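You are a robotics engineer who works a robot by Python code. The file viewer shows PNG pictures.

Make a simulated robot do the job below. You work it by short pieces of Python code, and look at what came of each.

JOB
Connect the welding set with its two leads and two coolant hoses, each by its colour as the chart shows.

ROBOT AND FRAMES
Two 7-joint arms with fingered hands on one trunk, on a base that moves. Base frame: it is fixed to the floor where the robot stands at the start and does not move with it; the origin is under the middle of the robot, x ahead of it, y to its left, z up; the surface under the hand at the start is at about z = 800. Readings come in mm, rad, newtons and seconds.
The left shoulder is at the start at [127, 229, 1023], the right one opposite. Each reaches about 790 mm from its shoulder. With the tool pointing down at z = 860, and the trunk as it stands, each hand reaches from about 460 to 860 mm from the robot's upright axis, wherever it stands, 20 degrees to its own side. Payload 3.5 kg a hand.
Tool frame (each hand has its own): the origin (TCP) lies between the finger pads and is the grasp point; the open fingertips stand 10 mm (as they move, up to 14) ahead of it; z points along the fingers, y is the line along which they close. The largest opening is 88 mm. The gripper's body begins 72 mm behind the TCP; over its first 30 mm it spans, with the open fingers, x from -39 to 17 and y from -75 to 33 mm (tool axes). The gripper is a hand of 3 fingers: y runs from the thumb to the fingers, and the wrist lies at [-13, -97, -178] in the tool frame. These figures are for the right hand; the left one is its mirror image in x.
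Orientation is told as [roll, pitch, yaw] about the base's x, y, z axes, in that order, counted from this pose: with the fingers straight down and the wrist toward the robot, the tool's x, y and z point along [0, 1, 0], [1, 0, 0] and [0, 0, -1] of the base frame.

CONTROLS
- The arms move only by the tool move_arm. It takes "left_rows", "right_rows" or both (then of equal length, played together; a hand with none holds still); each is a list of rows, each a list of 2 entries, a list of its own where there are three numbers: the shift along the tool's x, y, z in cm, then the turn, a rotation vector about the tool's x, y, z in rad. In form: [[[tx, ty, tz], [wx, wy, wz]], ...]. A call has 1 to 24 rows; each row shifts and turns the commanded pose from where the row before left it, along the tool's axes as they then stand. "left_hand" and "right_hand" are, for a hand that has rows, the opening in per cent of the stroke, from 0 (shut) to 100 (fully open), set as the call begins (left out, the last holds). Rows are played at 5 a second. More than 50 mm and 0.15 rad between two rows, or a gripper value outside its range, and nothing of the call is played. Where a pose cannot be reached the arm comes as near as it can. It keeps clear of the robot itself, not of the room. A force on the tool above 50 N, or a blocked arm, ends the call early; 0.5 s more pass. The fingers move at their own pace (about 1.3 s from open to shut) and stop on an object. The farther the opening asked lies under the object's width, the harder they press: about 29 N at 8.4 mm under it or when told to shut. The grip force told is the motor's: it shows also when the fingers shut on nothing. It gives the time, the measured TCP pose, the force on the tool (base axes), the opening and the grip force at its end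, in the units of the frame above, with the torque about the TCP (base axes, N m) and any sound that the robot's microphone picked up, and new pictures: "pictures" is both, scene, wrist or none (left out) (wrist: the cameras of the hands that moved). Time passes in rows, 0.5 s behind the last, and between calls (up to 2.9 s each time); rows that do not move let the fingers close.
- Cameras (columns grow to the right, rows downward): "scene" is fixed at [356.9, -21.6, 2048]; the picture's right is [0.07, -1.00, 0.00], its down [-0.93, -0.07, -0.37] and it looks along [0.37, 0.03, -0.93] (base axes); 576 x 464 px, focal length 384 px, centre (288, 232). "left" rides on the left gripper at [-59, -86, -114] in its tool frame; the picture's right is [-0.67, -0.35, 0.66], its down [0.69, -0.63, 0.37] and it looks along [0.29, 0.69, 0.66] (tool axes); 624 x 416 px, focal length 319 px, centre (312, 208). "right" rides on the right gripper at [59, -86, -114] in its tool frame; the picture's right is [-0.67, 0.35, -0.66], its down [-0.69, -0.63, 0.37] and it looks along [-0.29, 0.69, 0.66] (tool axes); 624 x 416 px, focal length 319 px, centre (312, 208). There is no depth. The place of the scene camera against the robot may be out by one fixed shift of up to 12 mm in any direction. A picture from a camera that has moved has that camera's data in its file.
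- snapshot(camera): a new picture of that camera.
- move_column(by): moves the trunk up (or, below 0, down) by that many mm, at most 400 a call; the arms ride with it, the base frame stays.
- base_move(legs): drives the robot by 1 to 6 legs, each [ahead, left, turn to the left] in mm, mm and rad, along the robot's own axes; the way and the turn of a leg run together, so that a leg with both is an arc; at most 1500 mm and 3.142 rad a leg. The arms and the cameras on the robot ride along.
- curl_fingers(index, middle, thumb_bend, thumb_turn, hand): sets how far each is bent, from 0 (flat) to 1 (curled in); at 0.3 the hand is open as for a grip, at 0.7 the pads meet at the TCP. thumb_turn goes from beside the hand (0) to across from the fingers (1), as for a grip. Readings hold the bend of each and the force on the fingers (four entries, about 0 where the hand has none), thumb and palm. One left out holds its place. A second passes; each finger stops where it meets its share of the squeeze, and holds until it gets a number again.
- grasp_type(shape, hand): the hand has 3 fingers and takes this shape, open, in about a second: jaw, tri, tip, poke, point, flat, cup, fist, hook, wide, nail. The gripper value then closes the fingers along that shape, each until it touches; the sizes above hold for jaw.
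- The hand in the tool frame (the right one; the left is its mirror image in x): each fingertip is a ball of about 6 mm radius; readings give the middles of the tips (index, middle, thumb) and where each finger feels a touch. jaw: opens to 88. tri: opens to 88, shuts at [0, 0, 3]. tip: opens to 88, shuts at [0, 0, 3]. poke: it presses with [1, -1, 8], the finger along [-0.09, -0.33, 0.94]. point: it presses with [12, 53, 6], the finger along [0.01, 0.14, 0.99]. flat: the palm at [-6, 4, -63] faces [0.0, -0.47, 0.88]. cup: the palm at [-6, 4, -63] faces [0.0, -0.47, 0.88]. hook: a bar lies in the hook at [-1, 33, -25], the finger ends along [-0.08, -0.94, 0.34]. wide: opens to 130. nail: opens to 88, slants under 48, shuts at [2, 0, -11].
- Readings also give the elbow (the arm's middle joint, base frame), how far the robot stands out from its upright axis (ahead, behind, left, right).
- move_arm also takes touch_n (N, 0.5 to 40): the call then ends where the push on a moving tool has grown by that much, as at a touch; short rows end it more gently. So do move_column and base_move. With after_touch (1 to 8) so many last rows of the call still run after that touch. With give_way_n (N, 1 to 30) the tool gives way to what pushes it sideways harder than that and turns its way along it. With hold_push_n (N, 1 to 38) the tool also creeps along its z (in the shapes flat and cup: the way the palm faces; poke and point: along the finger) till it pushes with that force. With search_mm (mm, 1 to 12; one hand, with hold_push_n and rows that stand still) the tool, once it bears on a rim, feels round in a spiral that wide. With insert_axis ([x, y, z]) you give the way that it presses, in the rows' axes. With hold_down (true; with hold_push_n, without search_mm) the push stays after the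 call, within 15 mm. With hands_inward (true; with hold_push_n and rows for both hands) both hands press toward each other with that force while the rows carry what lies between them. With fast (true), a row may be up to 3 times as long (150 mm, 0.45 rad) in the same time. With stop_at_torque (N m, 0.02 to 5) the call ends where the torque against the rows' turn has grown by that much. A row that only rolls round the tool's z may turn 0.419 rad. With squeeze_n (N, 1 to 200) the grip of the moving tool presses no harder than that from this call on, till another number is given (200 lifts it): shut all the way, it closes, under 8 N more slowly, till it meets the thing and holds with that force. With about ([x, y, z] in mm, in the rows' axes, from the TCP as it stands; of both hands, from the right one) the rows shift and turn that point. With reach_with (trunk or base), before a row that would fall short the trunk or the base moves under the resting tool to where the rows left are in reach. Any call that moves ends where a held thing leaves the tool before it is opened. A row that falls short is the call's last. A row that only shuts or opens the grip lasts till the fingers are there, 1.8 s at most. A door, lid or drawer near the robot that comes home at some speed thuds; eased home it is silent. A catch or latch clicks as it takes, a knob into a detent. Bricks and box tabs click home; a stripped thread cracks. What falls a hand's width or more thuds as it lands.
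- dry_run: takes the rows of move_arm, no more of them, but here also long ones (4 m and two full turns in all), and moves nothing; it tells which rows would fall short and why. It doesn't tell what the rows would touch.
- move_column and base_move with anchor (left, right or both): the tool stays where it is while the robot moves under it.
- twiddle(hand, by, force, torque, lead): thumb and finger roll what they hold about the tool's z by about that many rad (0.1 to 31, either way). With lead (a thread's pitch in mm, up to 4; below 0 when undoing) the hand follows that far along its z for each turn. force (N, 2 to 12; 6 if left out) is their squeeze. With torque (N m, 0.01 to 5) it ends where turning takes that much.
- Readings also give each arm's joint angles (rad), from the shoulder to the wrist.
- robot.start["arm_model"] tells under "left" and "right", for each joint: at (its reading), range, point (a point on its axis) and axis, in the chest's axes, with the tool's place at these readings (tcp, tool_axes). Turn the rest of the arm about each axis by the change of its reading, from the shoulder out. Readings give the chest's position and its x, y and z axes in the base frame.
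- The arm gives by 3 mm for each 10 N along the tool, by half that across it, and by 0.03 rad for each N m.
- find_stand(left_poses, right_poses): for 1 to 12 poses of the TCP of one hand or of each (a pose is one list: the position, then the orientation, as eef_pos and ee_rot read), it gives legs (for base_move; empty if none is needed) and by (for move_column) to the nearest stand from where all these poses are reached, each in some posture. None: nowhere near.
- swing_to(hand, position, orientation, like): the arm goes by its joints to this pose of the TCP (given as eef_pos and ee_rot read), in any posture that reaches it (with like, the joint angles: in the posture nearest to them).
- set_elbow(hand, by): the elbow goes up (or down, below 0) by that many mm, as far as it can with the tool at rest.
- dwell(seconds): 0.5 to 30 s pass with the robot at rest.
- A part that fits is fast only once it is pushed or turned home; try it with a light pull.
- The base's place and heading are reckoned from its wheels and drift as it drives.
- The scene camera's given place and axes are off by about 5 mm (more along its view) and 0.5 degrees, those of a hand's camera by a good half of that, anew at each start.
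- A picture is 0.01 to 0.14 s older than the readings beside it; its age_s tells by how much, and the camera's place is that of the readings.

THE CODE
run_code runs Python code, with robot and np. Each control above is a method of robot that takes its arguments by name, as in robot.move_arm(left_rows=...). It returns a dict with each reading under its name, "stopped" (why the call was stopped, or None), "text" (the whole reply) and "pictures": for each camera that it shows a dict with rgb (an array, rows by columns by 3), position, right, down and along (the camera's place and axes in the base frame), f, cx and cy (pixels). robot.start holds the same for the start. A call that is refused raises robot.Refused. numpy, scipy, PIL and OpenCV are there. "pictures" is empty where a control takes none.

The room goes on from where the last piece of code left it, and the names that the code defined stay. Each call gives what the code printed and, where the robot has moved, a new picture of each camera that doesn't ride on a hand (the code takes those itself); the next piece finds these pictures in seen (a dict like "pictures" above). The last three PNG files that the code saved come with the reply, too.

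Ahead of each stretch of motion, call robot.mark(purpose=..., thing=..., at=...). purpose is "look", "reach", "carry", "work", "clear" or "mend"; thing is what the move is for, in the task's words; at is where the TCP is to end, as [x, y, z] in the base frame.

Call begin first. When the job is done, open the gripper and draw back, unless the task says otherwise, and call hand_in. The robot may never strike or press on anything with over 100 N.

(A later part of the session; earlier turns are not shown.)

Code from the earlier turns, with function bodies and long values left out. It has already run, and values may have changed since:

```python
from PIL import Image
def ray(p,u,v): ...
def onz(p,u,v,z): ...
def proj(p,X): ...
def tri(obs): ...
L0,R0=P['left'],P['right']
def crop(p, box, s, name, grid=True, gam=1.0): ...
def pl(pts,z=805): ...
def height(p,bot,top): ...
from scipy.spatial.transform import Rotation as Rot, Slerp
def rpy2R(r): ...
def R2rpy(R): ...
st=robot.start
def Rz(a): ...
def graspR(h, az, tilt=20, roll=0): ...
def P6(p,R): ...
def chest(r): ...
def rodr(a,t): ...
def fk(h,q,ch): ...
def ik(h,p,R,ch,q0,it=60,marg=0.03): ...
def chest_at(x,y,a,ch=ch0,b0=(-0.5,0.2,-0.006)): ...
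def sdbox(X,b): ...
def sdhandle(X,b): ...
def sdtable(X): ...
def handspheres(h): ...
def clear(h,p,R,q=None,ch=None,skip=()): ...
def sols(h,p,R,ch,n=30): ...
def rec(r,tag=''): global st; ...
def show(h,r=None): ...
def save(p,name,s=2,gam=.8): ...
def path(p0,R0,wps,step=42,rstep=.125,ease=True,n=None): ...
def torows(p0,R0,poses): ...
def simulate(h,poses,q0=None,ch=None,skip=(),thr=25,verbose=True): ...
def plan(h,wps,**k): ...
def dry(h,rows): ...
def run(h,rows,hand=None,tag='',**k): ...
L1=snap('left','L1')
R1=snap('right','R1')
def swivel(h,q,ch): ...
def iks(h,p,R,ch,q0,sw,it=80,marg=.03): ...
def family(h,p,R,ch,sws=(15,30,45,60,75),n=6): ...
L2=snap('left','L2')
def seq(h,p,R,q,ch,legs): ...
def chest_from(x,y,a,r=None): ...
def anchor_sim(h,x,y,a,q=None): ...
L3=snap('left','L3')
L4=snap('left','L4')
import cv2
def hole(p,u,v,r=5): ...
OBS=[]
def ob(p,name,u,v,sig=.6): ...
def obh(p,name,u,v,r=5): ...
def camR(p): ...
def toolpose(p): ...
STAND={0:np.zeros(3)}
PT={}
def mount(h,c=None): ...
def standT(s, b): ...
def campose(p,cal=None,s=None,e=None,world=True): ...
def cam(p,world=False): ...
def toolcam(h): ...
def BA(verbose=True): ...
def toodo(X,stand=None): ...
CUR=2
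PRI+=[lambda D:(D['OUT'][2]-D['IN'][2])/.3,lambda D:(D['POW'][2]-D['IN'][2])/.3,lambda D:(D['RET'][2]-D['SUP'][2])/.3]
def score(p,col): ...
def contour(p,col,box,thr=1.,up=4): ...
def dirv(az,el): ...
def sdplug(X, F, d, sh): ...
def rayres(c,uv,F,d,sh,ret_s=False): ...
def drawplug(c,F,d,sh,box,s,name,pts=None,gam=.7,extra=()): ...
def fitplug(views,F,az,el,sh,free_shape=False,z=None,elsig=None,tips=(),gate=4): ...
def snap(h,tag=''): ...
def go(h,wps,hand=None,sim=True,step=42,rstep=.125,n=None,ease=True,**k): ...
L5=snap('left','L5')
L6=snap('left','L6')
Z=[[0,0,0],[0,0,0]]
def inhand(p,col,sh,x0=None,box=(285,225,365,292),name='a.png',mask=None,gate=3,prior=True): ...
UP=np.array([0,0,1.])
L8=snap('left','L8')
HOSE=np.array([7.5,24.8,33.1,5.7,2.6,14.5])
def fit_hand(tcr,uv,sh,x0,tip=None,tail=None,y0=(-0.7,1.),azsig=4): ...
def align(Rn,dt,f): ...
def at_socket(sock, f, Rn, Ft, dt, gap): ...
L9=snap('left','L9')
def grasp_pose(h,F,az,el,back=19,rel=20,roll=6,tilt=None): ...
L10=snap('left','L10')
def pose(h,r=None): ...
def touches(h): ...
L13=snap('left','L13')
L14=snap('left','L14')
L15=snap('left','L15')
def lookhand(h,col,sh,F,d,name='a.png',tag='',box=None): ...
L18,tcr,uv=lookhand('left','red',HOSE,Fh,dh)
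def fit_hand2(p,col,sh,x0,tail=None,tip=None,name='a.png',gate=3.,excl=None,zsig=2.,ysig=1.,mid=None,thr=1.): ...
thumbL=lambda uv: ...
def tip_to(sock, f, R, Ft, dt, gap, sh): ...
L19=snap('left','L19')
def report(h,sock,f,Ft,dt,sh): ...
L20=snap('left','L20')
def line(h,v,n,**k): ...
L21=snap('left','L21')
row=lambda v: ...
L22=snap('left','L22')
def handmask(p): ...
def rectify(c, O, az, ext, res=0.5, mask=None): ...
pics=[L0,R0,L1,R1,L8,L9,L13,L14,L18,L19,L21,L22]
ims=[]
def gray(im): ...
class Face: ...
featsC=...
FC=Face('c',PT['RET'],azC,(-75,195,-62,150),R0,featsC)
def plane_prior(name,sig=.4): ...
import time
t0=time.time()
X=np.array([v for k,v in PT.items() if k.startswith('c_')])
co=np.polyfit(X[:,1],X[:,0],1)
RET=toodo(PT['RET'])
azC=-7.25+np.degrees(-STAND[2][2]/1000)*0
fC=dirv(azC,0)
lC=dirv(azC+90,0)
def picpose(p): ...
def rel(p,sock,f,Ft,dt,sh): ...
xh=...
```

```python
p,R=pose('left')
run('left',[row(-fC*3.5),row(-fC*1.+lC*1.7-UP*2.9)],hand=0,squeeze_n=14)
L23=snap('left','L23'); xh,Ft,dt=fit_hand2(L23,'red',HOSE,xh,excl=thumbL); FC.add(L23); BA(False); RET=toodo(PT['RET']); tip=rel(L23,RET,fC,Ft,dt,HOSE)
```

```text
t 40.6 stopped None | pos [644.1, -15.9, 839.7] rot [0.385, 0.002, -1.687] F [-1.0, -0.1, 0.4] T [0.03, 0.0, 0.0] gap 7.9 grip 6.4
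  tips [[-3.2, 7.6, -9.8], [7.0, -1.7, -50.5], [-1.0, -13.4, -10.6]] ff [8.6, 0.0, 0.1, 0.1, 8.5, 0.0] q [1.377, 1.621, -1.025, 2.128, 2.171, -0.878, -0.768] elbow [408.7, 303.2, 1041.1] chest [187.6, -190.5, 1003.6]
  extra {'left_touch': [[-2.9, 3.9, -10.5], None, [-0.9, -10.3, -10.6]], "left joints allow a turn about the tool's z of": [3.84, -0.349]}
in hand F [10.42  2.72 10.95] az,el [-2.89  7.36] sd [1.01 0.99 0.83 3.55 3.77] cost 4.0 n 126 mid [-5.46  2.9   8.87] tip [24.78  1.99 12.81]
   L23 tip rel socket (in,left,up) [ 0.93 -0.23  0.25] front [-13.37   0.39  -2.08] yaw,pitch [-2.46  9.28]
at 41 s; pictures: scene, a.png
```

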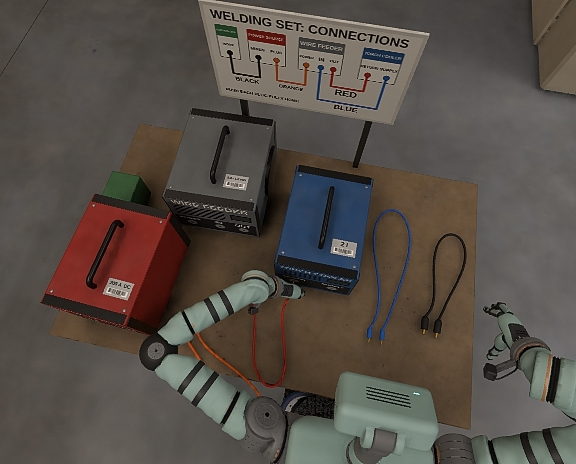

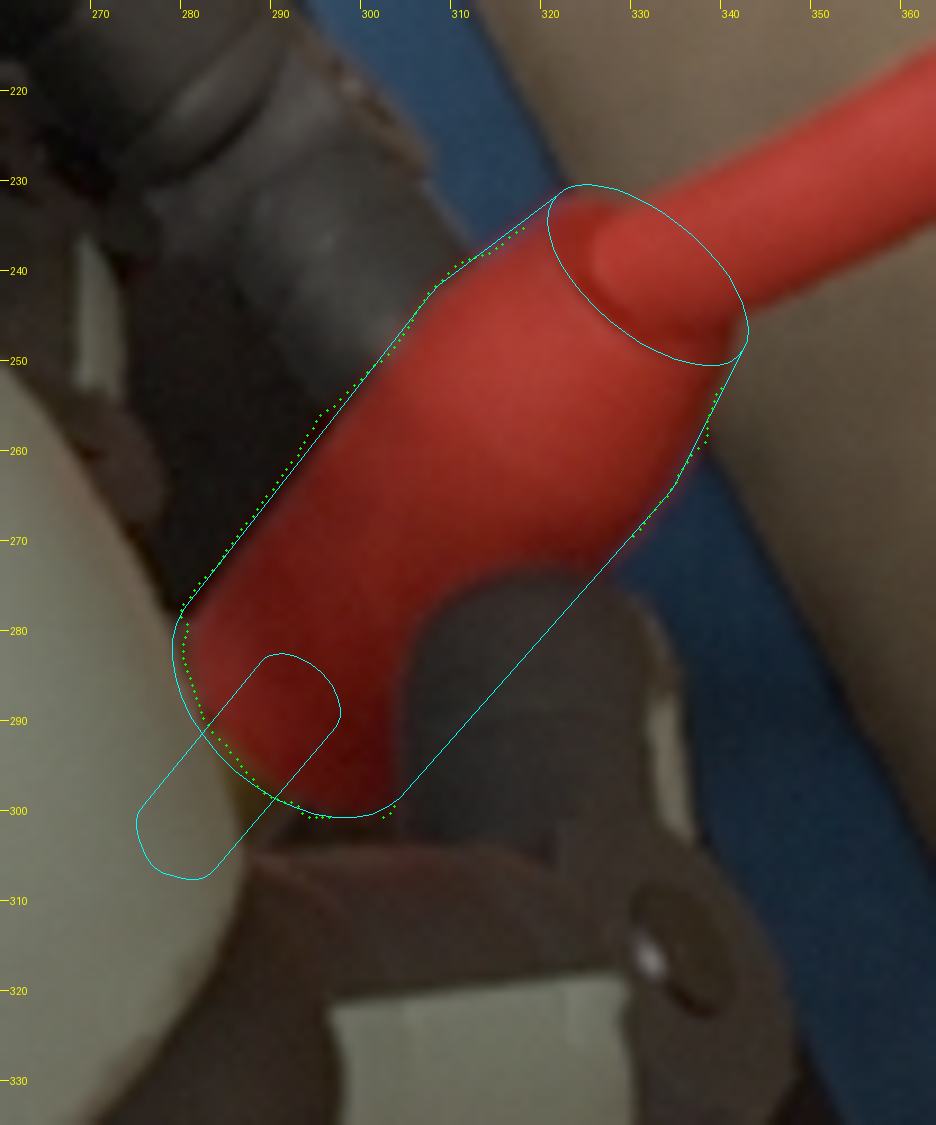

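```python
p,R=pose('left')
run('left',[row(fC*2),row(fC*2+UP*.4),row(fC*1.5+UP*1.3),row(fC*1.5+UP*1.5-lC*.5),row(fC*2+UP*1.3-lC*.5),row(fC*2)],touch_n=6); touches('left')
L24=snap('left','L24'); xh,Ft,dt=fit_hand2(L24,'red',HOSE,xh,excl=thumbL); FC.add(L24); BA(False); RET=toodo(PT['RET']); tip=rel(L24,RET,fC,Ft,dt,HOSE)
```

```text
t 42.8 stopped stopped in row 6 (left hand): the force on the tool changed by as much as was asked; the commanded pose now lies on the row's line, as far along as the tool got | pos [651.0, -17.2, 843.6] rot [0.383, 0.003, -1.69] F [-2.6, -1.6, -3.5] T [0.02, 0.01, -0.03] gap 7.4 grip 13.9
  tips [[-2.8, 6.5, -8.8], [6.4, -2.0, -48.9], [-1.0, -13.4, -10.6]] ff [15.6, 0.1, 0.0, 0.0, 12.3, 0.0] q [1.395, 1.597, -1.019, 2.094, 2.187, -0.911, -0.761] elbow [414.3, 298.5, 1040.2] chest [187.4, -190.8, 1003.6]
  extra {'left_touch': [[-0.7, 4.1, -8.8], None, [-2.5, -11.2, -11.0]], "left joints allow a turn about the tool's z of": [3.84, -0.524], 'stopped in row 6 (left hand)': "the force on the tool changed by as much as was asked; the commanded pose now lies on the row's line, as far along as the tool got"}
  touch(plug frame) [[-3.7, -4.1, 8.0], None, [-6.1, 11.2, 9.5]] tips [[-5.6, -6.5, 7.3], [-10.7, 2.0, 48.1], [-4.6, 13.4, 9.6]]
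in hand F [10.33  3.62  8.74] az,el [-2.1  -3.19] sd [1.03 0.95 0.75 2.53 1.88] cost 6.3 n 124 mid [-5.1   3.45  8.47] tip [24.8   3.09  7.93]
   L24 tip rel socket (in,left,up) [ 9.58 -0.72  0.07] front [-4.91 -0.28  0.38] yaw,pitch [-1.72 -1.21]
at 43 s; pictures: scene, a.png
```

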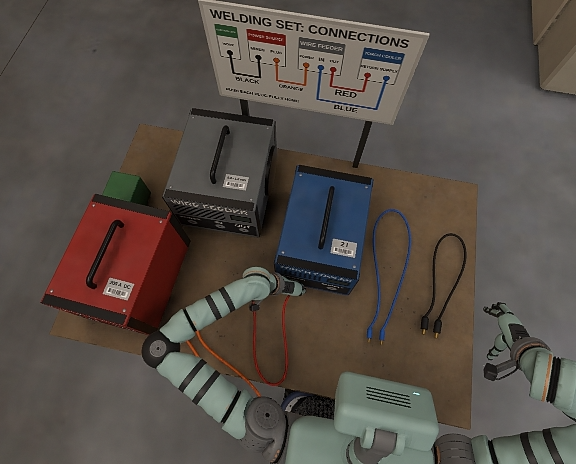

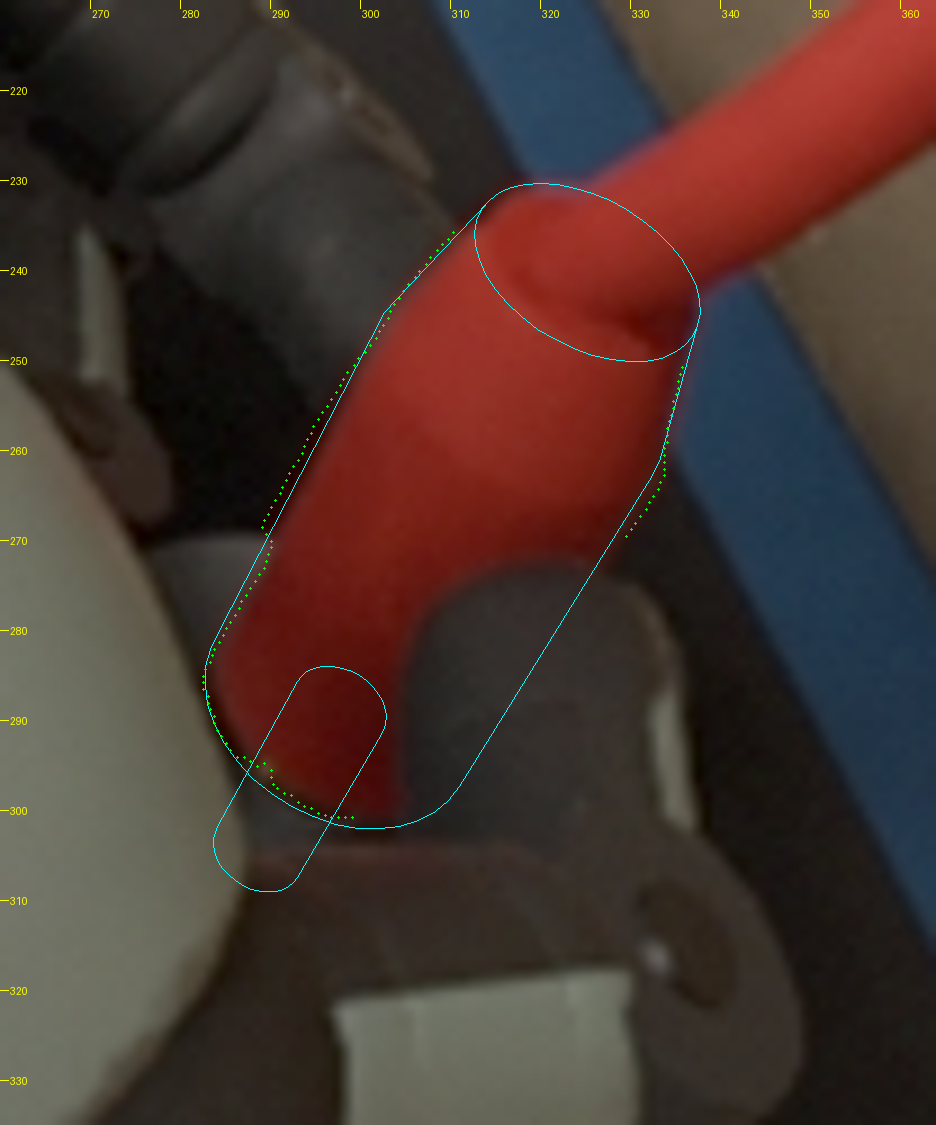

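```python
line('left',fC*13-UP*.9-lC*.3,6,hand=0,squeeze_n=28,touch_n=18)
L25=snap('left','L25'); xh,Ft,dt=fit_hand2(L25,'red',HOSE,xh,excl=thumbL); FC.add(L25); BA(False); RET=toodo(PT['RET']); tip=rel(L25,RET,fC,Ft,dt,HOSE)
```

```text
t 44.2 stopped None | pos [658.3, -18.2, 844.6] rot [0.383, 0.003, -1.69] F [-17.6, -0.3, -5.0] T [0.05, -0.14, -0.01] gap 7.2 grip 28.3
  tips [[-3.3, 6.2, -11.3], [6.4, -2.0, -48.9], [-1.7, -12.9, -12.0]] ff [30.0, 0.0, 0.0, 0.1, 24.6, 0.0] q [1.398, 1.566, -1.021, 2.049, 2.196, -0.93, -0.773] elbow [422.6, 293.8, 1034.2] chest [183.7, -191.1, 1004.0]
  extra {'left_touch': [[-2.0, 4.0, -8.9], None, [-1.8, -9.6, -11.8]], "left joints allow a turn about the tool's z of": [3.84, -0.524], 'heard': 'snap'}
  touch(plug frame) [[-4.9, -4.0, 7.7], None, [-5.7, 9.6, 10.5]] tips [[-7.0, -6.2, 9.5], [-10.7, 2.0, 48.1], [-5.7, 12.9, 10.7]]
in hand F [ 7.18  3.7  10.07] az,el [-2.74 -3.08] sd [1.13 0.94 0.75 3.44 2.95] cost 5.2 n 135 mid [-6.33  3.35 10.09] tip [21.65  3.01  9.29]
   L25 tip rel socket (in,left,up) [14.18 -0.27  0.73] front [-0.3   0.32  1.02] yaw,pitch [-2.36 -1.14]
at 44 s; pictures: scene, a.png
```

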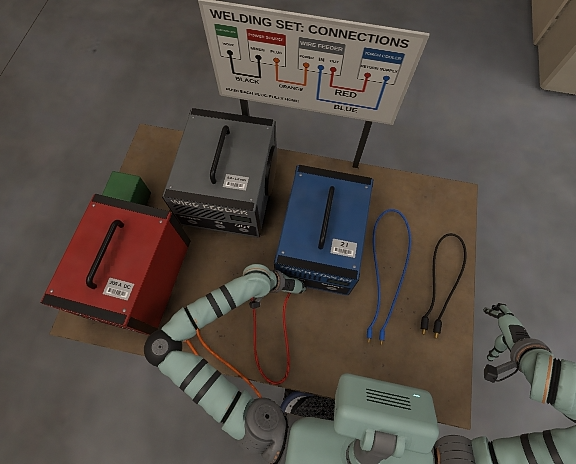

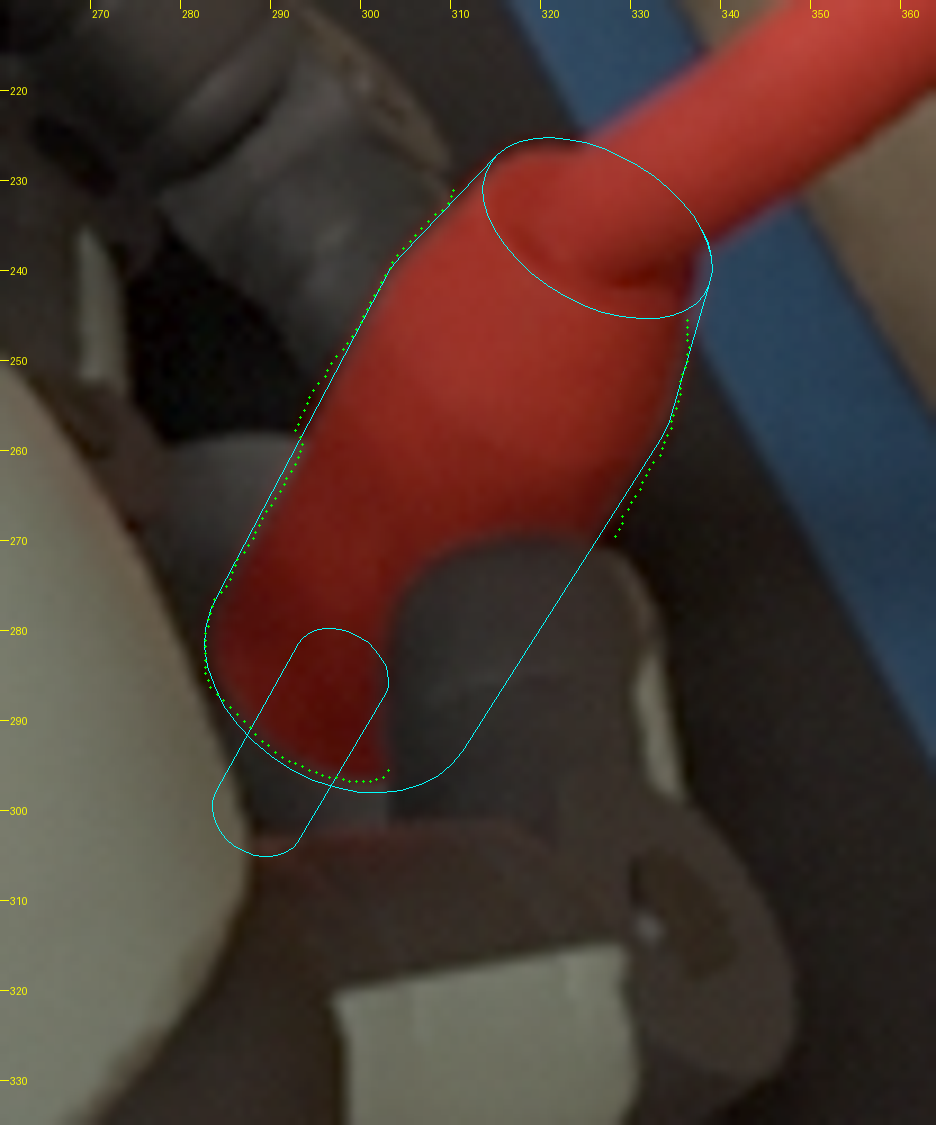

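```python
robot.mark(purpose='work',thing='light pull on the red hose plug in RETURN',at=[654,-17,844])
p,R=pose('left')
run('left',[row(-fC*3.5-UP*.6),row(-fC*3.5),Z,Z]); touches('left')
L26=snap('left','L26'); xh,Ft,dt=fit_hand2(L26,'red',HOSE,xh,excl=thumbL); FC.add(L26); BA(False); RET=toodo(PT['RET']); tip=rel(L26,RET,fC,Ft,dt,HOSE)
crop(seen['scene'],(150,260,330,420),6,'b.png',gam=.7)
```

```text
t 45.1 stopped None | pos [658.4, -17.9, 844.1] rot [0.385, 0.002, -1.688] F [-0.3, -1.2, 1.4] T [0.03, 0.04, -0.06] gap 6.3 grip 28.2
  tips [[-3.8, 7.1, -10.2], [6.4, -2.0, -48.9], [-1.7, -12.9, -12.0]] ff [25.6, 0.1, 0.0, 0.0, 24.3, 0.0] q [1.393, 1.58, -1.016, 2.066, 2.192, -0.922, -0.77] elbow [421.9, 296.8, 1039.5] chest [186.7, -191.0, 1003.5]
  extra {'left_mean force': [-0.63, -1.24, 2.01], 'left_touch': [[-2.2, 5.4, -10.8], None, [-1.7, -10.5, -12.6]], 'right_mean force': [0.24, 0.14, 0.42], "left joints allow a turn about the tool's z of": [3.84, -0.524]}
  touch(plug frame) [[-5.8, -5.4, 9.4], None, [-5.9, 10.5, 11.3]] tips [[-7.1, -7.1, 8.3], [-10.7, 2.0, 48.1], [-5.7, 12.9, 10.7]]
in hand F [ 8.06  3.53 10.06] az,el [-1.09 -2.04] sd [1.11 0.86 0.7  0.43 0.82] cost 6.2 n 142 mid [-6.38  2.9   9.49] tip [22.55  3.25  9.54]
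   L26 tip rel socket (in,left,up) [13.88  0.22  1.05] front [-0.62  0.4   1.05] yaw,pitch [-0.71 -0.01]
at 45 s; pictures: scene, a.png, b.png
```

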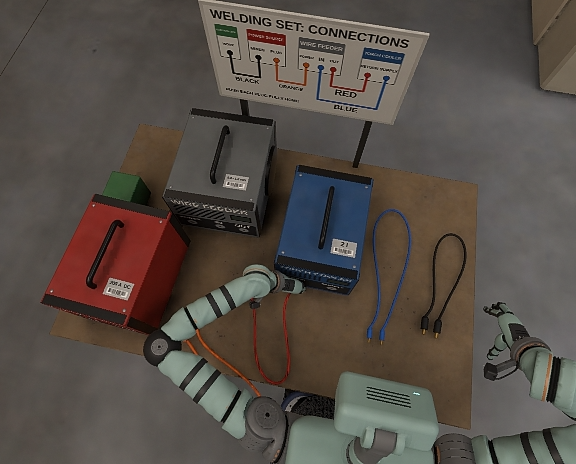

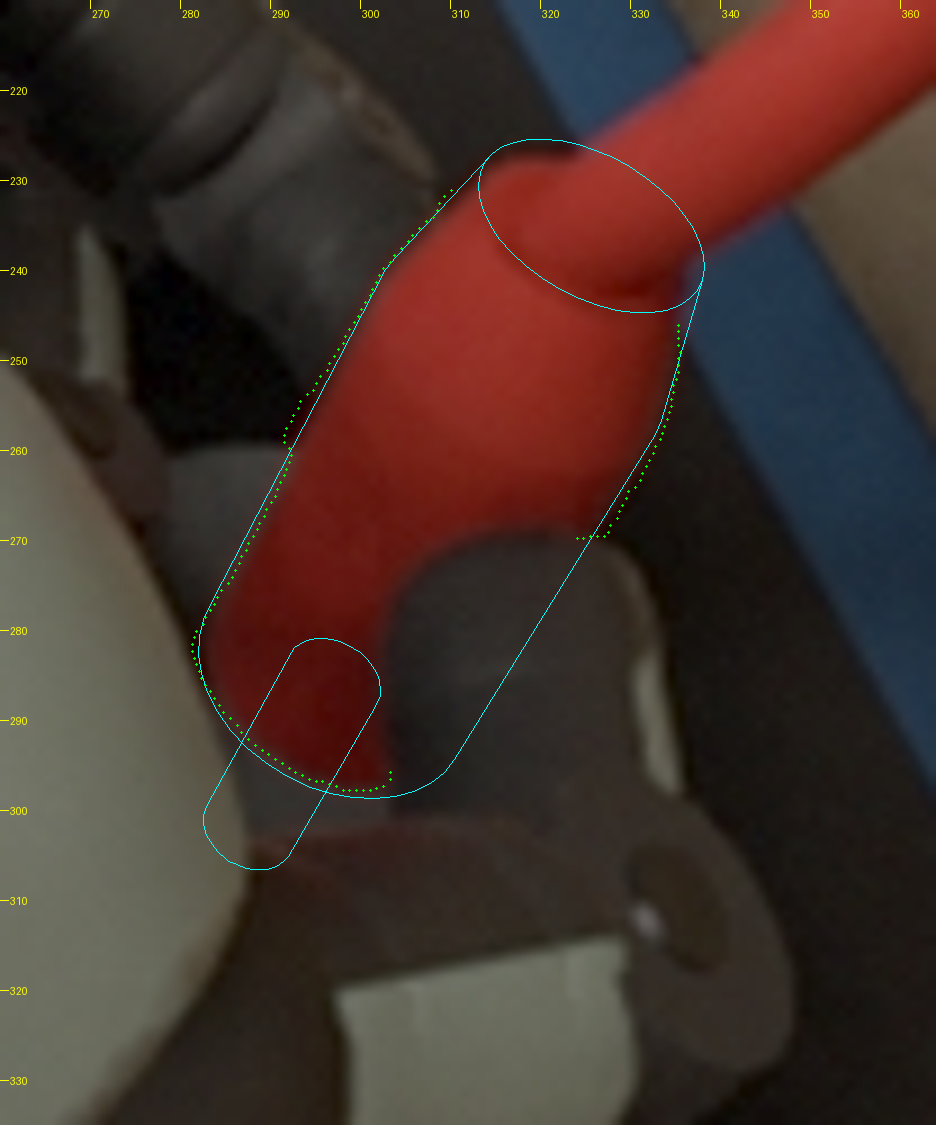

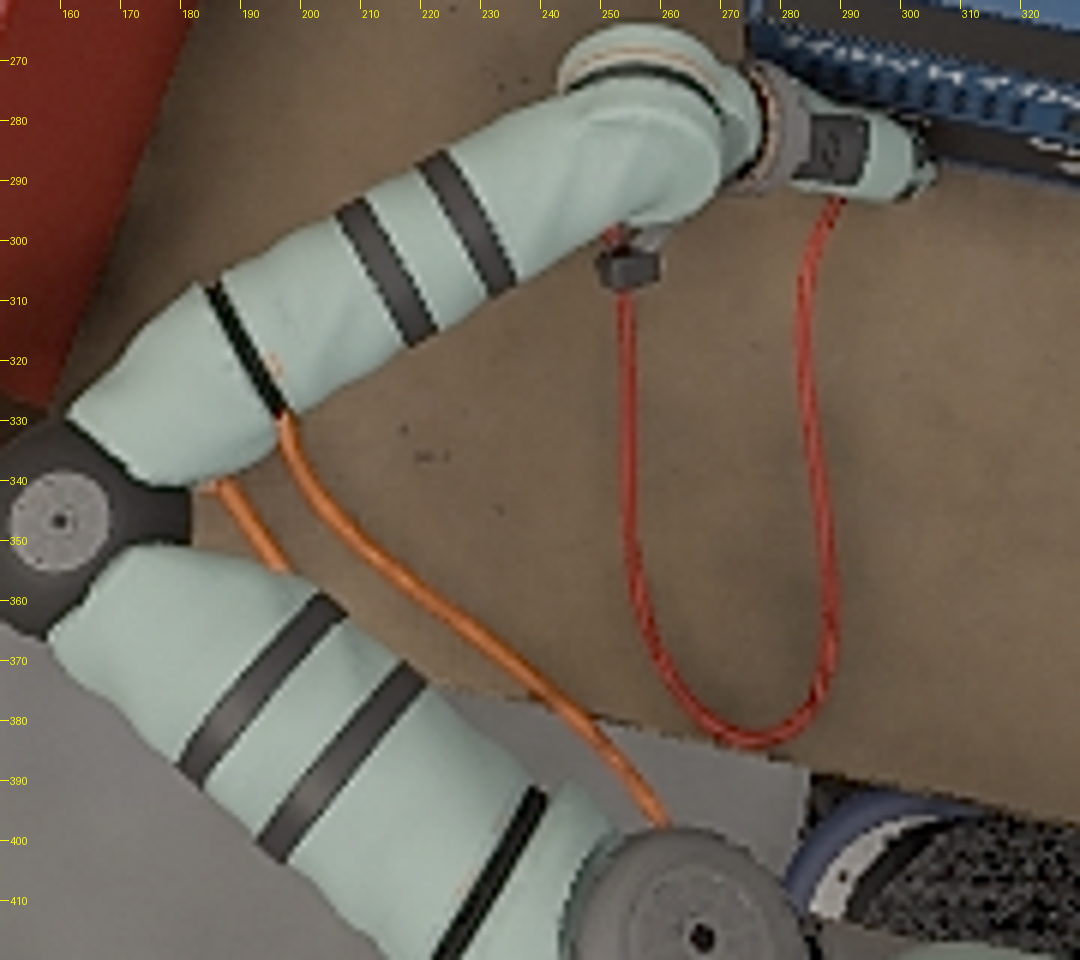

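```python
p,R=pose('left')
run('left',[row(-fC*2.2),Z,Z]); pull=np.array(st['left_mean force'])@fC; print('pull',pull)
if pull>2.5:
    robot.mark(purpose='clear',thing='red hose plug in RETURN',at=[640,-10,880])
    run('left',[row(fC*1.5),Z,Z],hand=30)
    cs=cam(dict(seen['scene'],h='scene',stand=0),True); T2=toodo(onz(cs,252.5,299,807)); print(T2)
    p,R=pose('left'); R2=graspR('left',8,22)
    robot.mark(purpose='reach',thing='red coolant hose, second plug',at=[T2[0]+18,T2[1]+2,797])
    go('left',[(p-fC*6+UP*24,R),(p-fC*25+UP*42+lC*45,graspR('left',0,22)),([T2[0]+14,T2[1]-2,858],R2)],step=30)
    L27=snap('left','L27'); save(L27,'a.png'); crop(seen['scene'],(150,230,330,420),6,'b.png',gam=.7)
```

```text
t 45.8 stopped None | pos [657.3, -18.4, 844.4] rot [0.383, 0.002, -1.69] F [5.1, -2.5, 1.2] T [-0.01, 0.06, -0.02] gap 5.9 grip 27.9
  tips [[-3.8, 7.1, -10.2], [6.4, -2.0, -48.9], [-1.5, -13.6, -12.0]] ff [26.0, 0.0, 0.0, 0.0, 24.0, 0.0] q [1.391, 1.583, -1.014, 2.073, 2.189, -0.92, -0.766] elbow [412.5, 295.8, 1039.1] chest [188.6, -190.3, 1003.6]
  extra {'left_mean force': [4.24, -1.89, 1.79], 'left_touch': [[-1.7, 4.6, -9.7], None, [-0.7, -9.0, -11.8]], 'right_mean force': [-0.22, -0.49, 0.36], "left joints allow a turn about the tool's z of": [3.84, -0.524]}
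pull 4.44461703830871
t 46.9 stopped None | pos [657.5, -18.2, 844.5] rot [0.383, 0.001, -1.691] F [0.4, 0.3, -0.4] T [0.02, -0.01, -0.01] gap 29.6 grip 0.0
  tips [[-1.3, 20.2, -11.5], [6.4, -3.0, -45.7], [-0.8, -21.4, -12.0]] ff [0.1, 0.0, 0.0, 0.1, 0.0, 0.1] q [1.393, 1.581, -1.014, 2.07, 2.189, -0.92, -0.766] elbow [419.4, 296.6, 1040.0] chest [187.7, -190.6, 1003.8]
  extra {'left_mean force': [0.46, -0.15, 0.39], 'right_mean force': [-0.17, -0.08, -0.21], "left joints allow a turn about the tool's z of": [3.84, -0.524]}
[607.55 112.32 807.  ]
sim n 7 err 0.0 dq 0.12 q [ 1.26  2.04 -1.09  2.15  2.5  -0.73 -1.12] elbow [ 305.  320. 1107.] {'fing': (1, 'blue'), 'thumb': (10, 'blue'), 'palm': (10, 'blue'), 'flange': (15, 'blue')}
t 48.7 stopped None | pos [619.0, 110.7, 858.2] rot [0.382, 0.001, -1.431] F [0.4, -0.3, -0.4] T [0.01, -0.05, 0.03] gap 27.6 grip 0.1
  tips [[-1.4, 18.8, -10.9], [7.4, -3.0, -39.7], [-0.9, -20.8, -12.0]] ff [0.0, 0.0, 0.1, 0.1, 0.0, 0.0] q [1.244, 2.063, -1.072, 2.155, 2.532, -0.724, -1.143] elbow [297.8, 318.2, 1111.7] chest [187.4, -190.3, 1003.8]
  extra {"left joints allow a turn about the tool's z of": [3.84, -0.524]}
  at [620.19 111.25 857.94] err [-1.36  0.93 -0.06] [ 0.12  0.11 -0.04]
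at 49 s; pictures: scene, a.png, b.png
```

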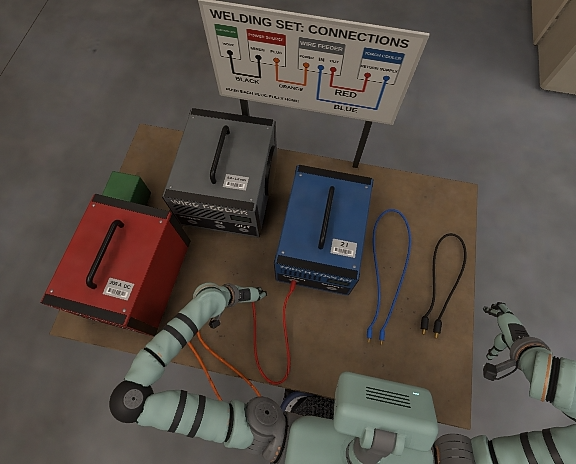

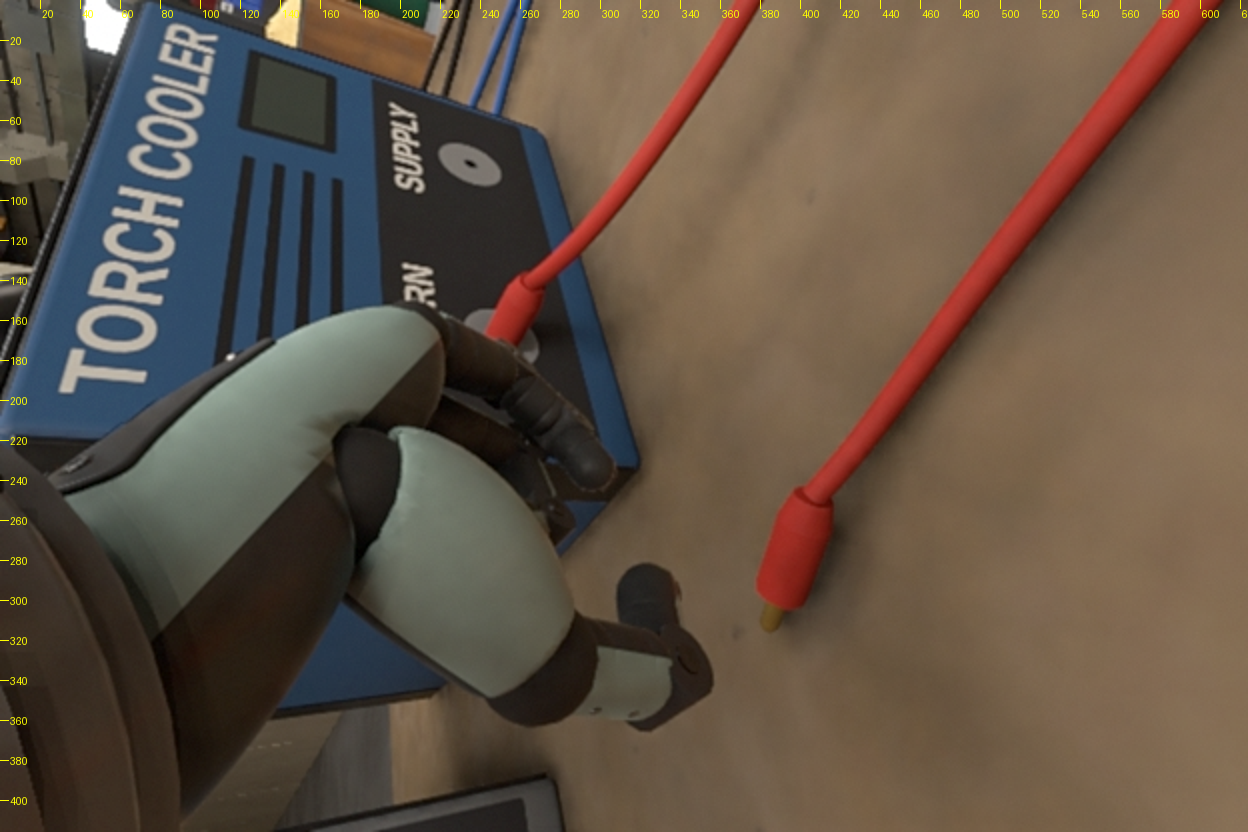

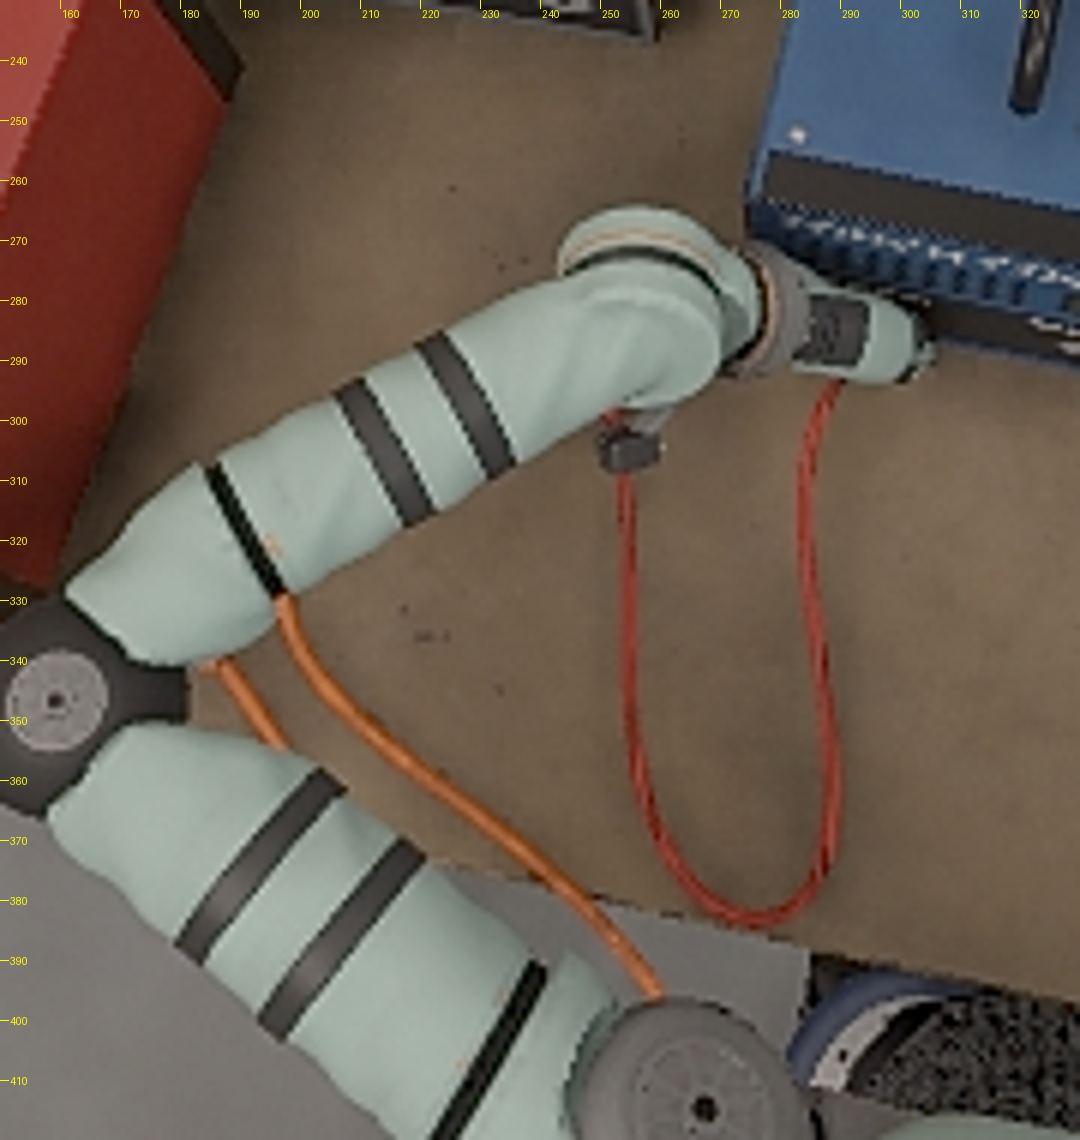

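```python
print(FC.add(L27),obh(L27,'SUP',235.5,82,5))
azF=-np.degrees(np.arctan2(PT['POW'][0]-PT['OUT'][0],PT['POW'][1]-PT['OUT'][1])); print(azF)
ims=[]
for p in (L0,L2,L3,L4,L5,L6):
    im,m=rectify(cam(p,True),PT['IN'],azF,(-165,145,-62,175),.5,handmask(p)); ims.append(((255*(im/255.)**.7)*(.5+.5*m[...,None])).astype(np.uint8))
Image.fromarray(np.vstack([np.hstack(ims[i:i+2]) for i in range(0,6,2)])).save('b.png')
BA(); TZ=800.3
c=cam(L27); uv=contour(L27,'red',(370,235,425,312))
F0=onz(c,389,297,807.5); T0=onz(c,406,249,807.5); az0=np.degrees(np.arctan2(*(F0-T0)[[1,0]]))
x2,s2,co=fitplug([(c,uv)],F0,az0,0,HOSE,z=(807.6,.7),elsig=3,tips=[(c,384.8,311)]); print(x2,co)
drawplug(c,x2[:3],dirv(*x2[3:5]),HOSE,(355,225,445,330),9,'a.png',s2[0])
```

```text
16 (235.24, 81.97)
-5.079091518531767
cost 34.7 rms 0.14 CAL {'left': array([-1.93, -1.28, -0.31,  2.24,  0.09, -1.47]), 'right': array([-1.91,  0.39, -0.36, -3.53,  4.68, -2.59]), 'scene': array([  2.35,   1.67, -15.12,  -1.57,   0.52,  -3.56])} STAND {0: array([0., 0., 0.]), 1: array([-0.14, -0.13, -0.61]), 2: array([-1.12,  0.17, -2.48])}
big []
[636.36 121.09 805.73  18.55  -9.96] 4.482987245627111
at 49 s; pictures: b.png, a.png
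```

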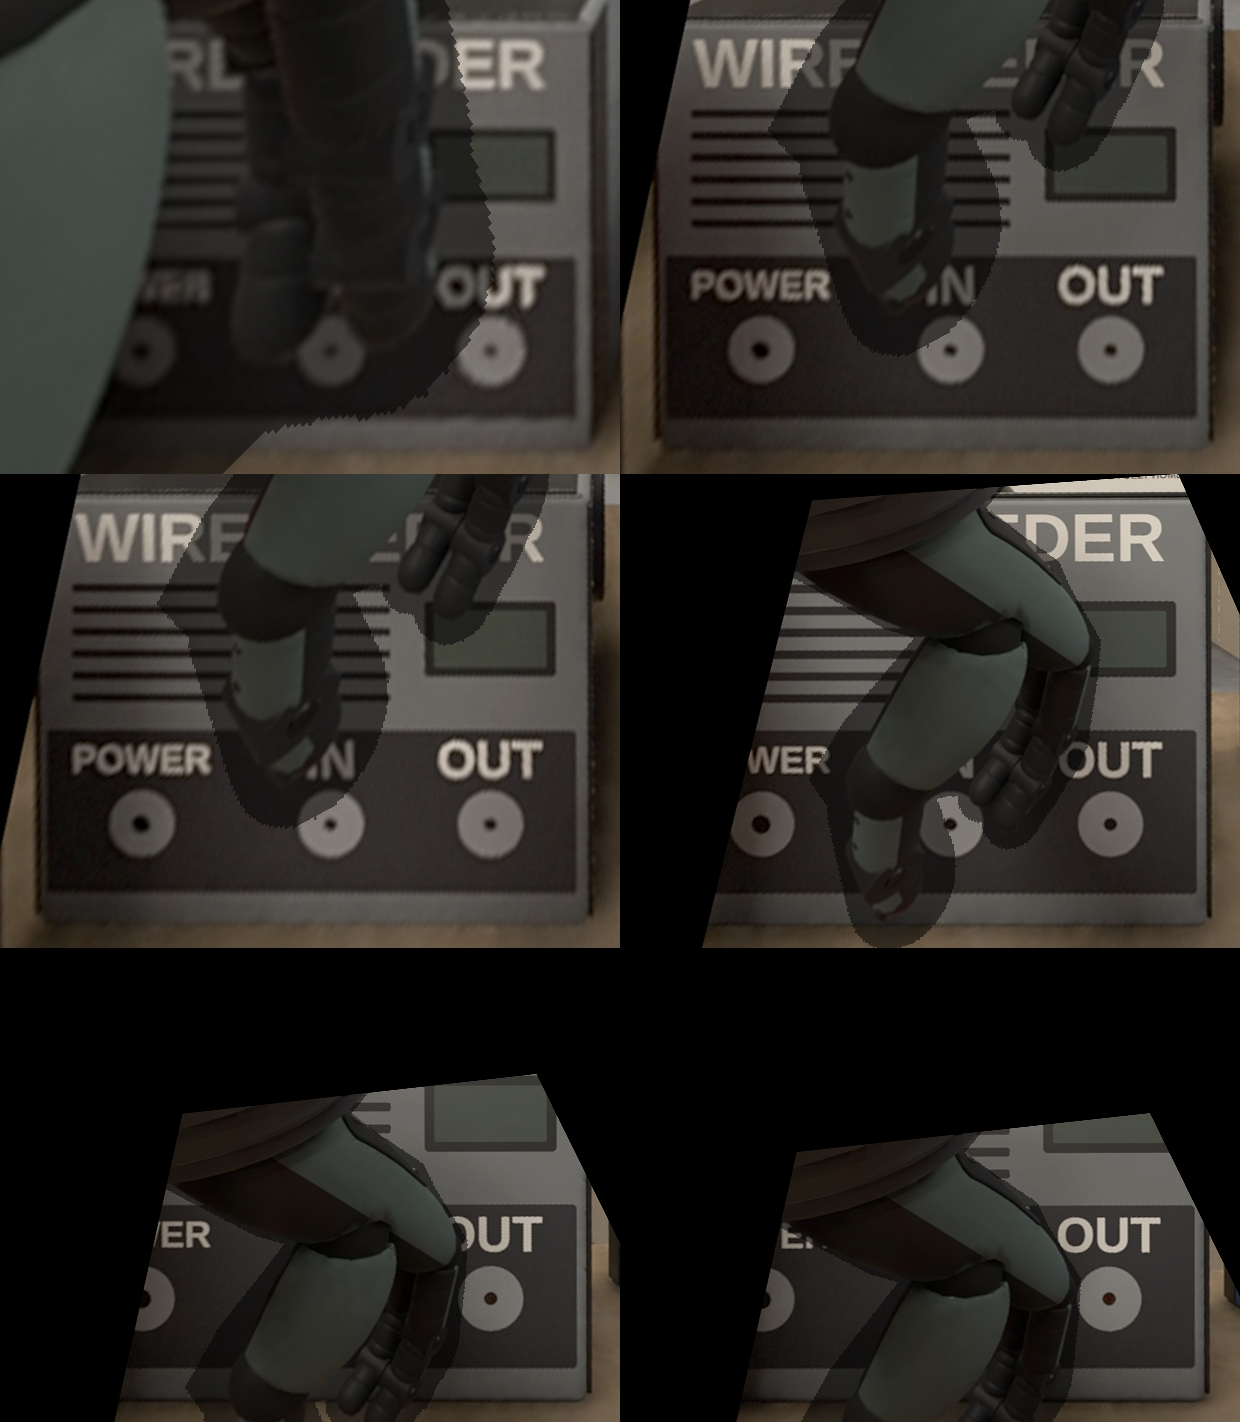

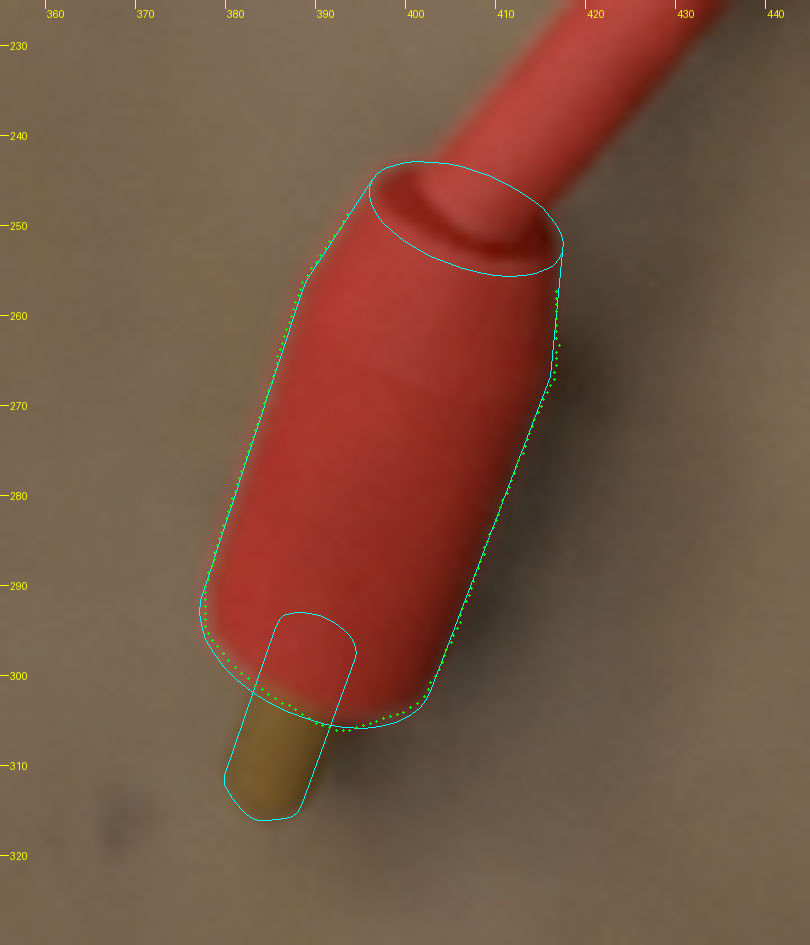

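```python
featsF=[(-141,46.5,6),(-141,-33.5,6),(123,46.5,6),(123,-33.5,6),(-129,63,5),(-129,74,5),(-129,85,5),(-129,96,5),(-129,107,5),(-129,118,5),(47.5,75,6),(112.5,75,6),(112.5,111,6),
(-122,32,8),(-106,32,8),(-88,32,8),(-68,32,8),(63,32,10),(82,32,10),(100,32,10),(-112,143,14),(-88,143,13),(97,143,13),(76,143,13),(57,143,13),(-94.5,0,8),(80,0,8)]
class Face2(Face):
    def __init__(s,name,O,az,ext,refs,feats):
        s.name,s.O,s.az,s.ext,s.feats=name,np.array(O),az,ext,feats; s.res=.5; s.ref=None
        # per feature: first picture that shows it whole
        rs=[rectify(cam(p,True),s.O,az,ext,s.res,handmask(p)) for p in refs]; s.ref=gray(rs[0][0]); s.rm=rs[0][1].copy()
        for im,m in rs[1:]:
            need=(s.rm==0)&(m>0); both=(s.rm>0)&(m>0); g=gray(im); g*=np.median(s.ref[both]/np.maximum(g[both],1)); s.ref[need]=g[need]; s.rm|=m
FF=Face2('f',PT['IN'],azF,(-165,145,-62,175),[L3,L4],featsF)
for p in (L0,L2,L3,L4,L5,L6): print(p.get('tag'),FF.add(p),end='; ')
PRI.append(plane_prior('f')); PRI.append(lambda D:(D['RET'][2]-D['OUT'][2])/.7)
BA()
def faceaz(name):
    X=np.array([v for k,v in PT.items() if k.startswith(name+'_')]); co=np.polyfit(X[:,1],X[:,0],1); return -np.degrees(np.arctan(co[0]))-np.degrees(STAND.get(CUR,np.zeros(3))[2]/1000)
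print(faceaz('f'),faceaz('c'),{n:toodo(PT[n]) for n in('OUT','IN','POW','RET','SUP')})
def fit_table(p,col,sh,box,fpx,tpx,tip=None,name='a.png',thr=1.,excl=None,x0=None,more=()):
    c=cam(p); uv=contour(p,col,box,thr); r0=sh[0]-.3
    if excl is not None: uv=uv[~excl(uv)]
    if x0 is None:
        F0=onz(c,*fpx,TZ+r0); T0=onz(c,*tpx,TZ+r0); x=np.r_[F0,np.degrees(np.arctan2(*(F0-T0)[[1,0]])),0]
    else: x=np.array(x0,float)
    for _ in range(2):
        x,s,co=fitplug([(c,uv)]+list(more),x[:3],x[3],x[4],sh,z=(TZ+r0+abs(np.sin(np.radians(x[4])))*sh[1]/2,.6),elsig=4,tips=[] if tip is None else [(c,*tip)])
    print('plug',x,round(co,1)); cx,cy=(box[0]+box[2])//2,(box[1]+box[3])//2; w=max(box[2]-box[0],box[3]-box[1])//2+15
    drawplug(c,x[:3],dirv(*x[3:5]),sh,(cx-w,cy-w,cx+w,cy+w),int(450/w),name,s[0]); return x
x2=fit_table(L27,'red',HOSE,(370,235,425,312),(389,297),(406,249),(384.8,311))
def nail_pose(h,x,sh,back,rel=23,roll=0,tilt=None):
    R=graspR(h,x[3],rel+x[4] if tilt is None else tilt,roll); sg=1 if h=='left' else -1
    mid=np.array([-1.5*sg,-2.3,-11.]); G=x[:3]-dirv(*x[3:5])*back; G[2]=TZ+7.0
    return G-R@mid,R
pg,Rg=nail_pose('left',x2,HOSE,19,rel=25); print(pg,R2rpy(Rg))
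robot.mark(purpose='reach',thing='red coolant hose, second plug',at=pg.round().tolist())
go('left',[(pg+[0,0,22],Rg),(pg+[0,0,1.5],Rg)],step=15,rstep=.06)
L28=snap('left','L28'); drawplug(cam(L28),x2[:3],dirv(*x2[3:5]),HOSE,(240,170,400,350),6,'b.png',extra=[L28['tcp']+L28['R']@t for t in L28['tips']])
```

```text
None 7; L2 22; L3 23; L4 11; L5 7; L6 5; cost 39.5 rms 0.14 CAL {'left': array([-2.13, -1.57, -0.54,  1.9 , -0.23, -1.17]), 'right': array([-1.9 ,  0.27, -0.52, -3.63,  4.38, -2.64]), 'scene': array([  2.25,   1.68, -14.95,  -1.69,   0.42,  -3.65])} STAND {0: array([0., 0., 0.]), 1: array([-0.01,  0.04, -0.83]), 2: array([-1.25, -0.11, -2.2 ])}
big []
-5.0211993198314016 -7.180903871456017 {'OUT': array([825.22, 162.42, 853.8 ]), 'IN': array([832.16, 242.2 , 853.77]), 'POW': array([840.43, 336.92, 853.75]), 'RET': array([667.56, -15.83, 854.1 ]), 'SUP': array([ 652.51, -134.98,  854.22])}
plug [634.85 122.   807.25  17.94 -10.72] 3.4
[621.77 115.34 797.01] [ 0.25  0.   -1.26]
sim n 7 err 0.0 dq 0.08 q [ 1.13  1.94 -1.09  2.12  2.3  -0.62 -0.88] elbow [ 329.  323. 1086.] {}
t 50.4 stopped None | pos [621.7, 114.8, 796.2] rot [0.252, -0.003, -1.257] F [0.4, 0.1, 0.3] T [0.02, -0.01, 0.01] gap 27.6 grip 0.1
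  tips [[-1.4, 18.8, -10.9], [7.4, -3.0, -39.7], [-0.9, -20.8, -12.0]] ff [0.4, 0.0, 0.0, 0.1, 0.0, 0.1] q [1.124, 1.953, -1.093, 2.129, 2.311, -0.604, -0.897] elbow [327.2, 322.1, 1090.5] chest [187.5, -190.3, 1003.8]
  extra {'left_touch': [[-4.0, 16.5, -3.7], None, None], "left joints allow a turn about the tool's z of": [4.014, -0.175]}
  at [622.29 114.21 796.7 ] err [ 0.53 -1.13 -1.81] [-0.09 -0.22 -0.  ]
at 50 s; pictures: scene, a.png, b.png
```

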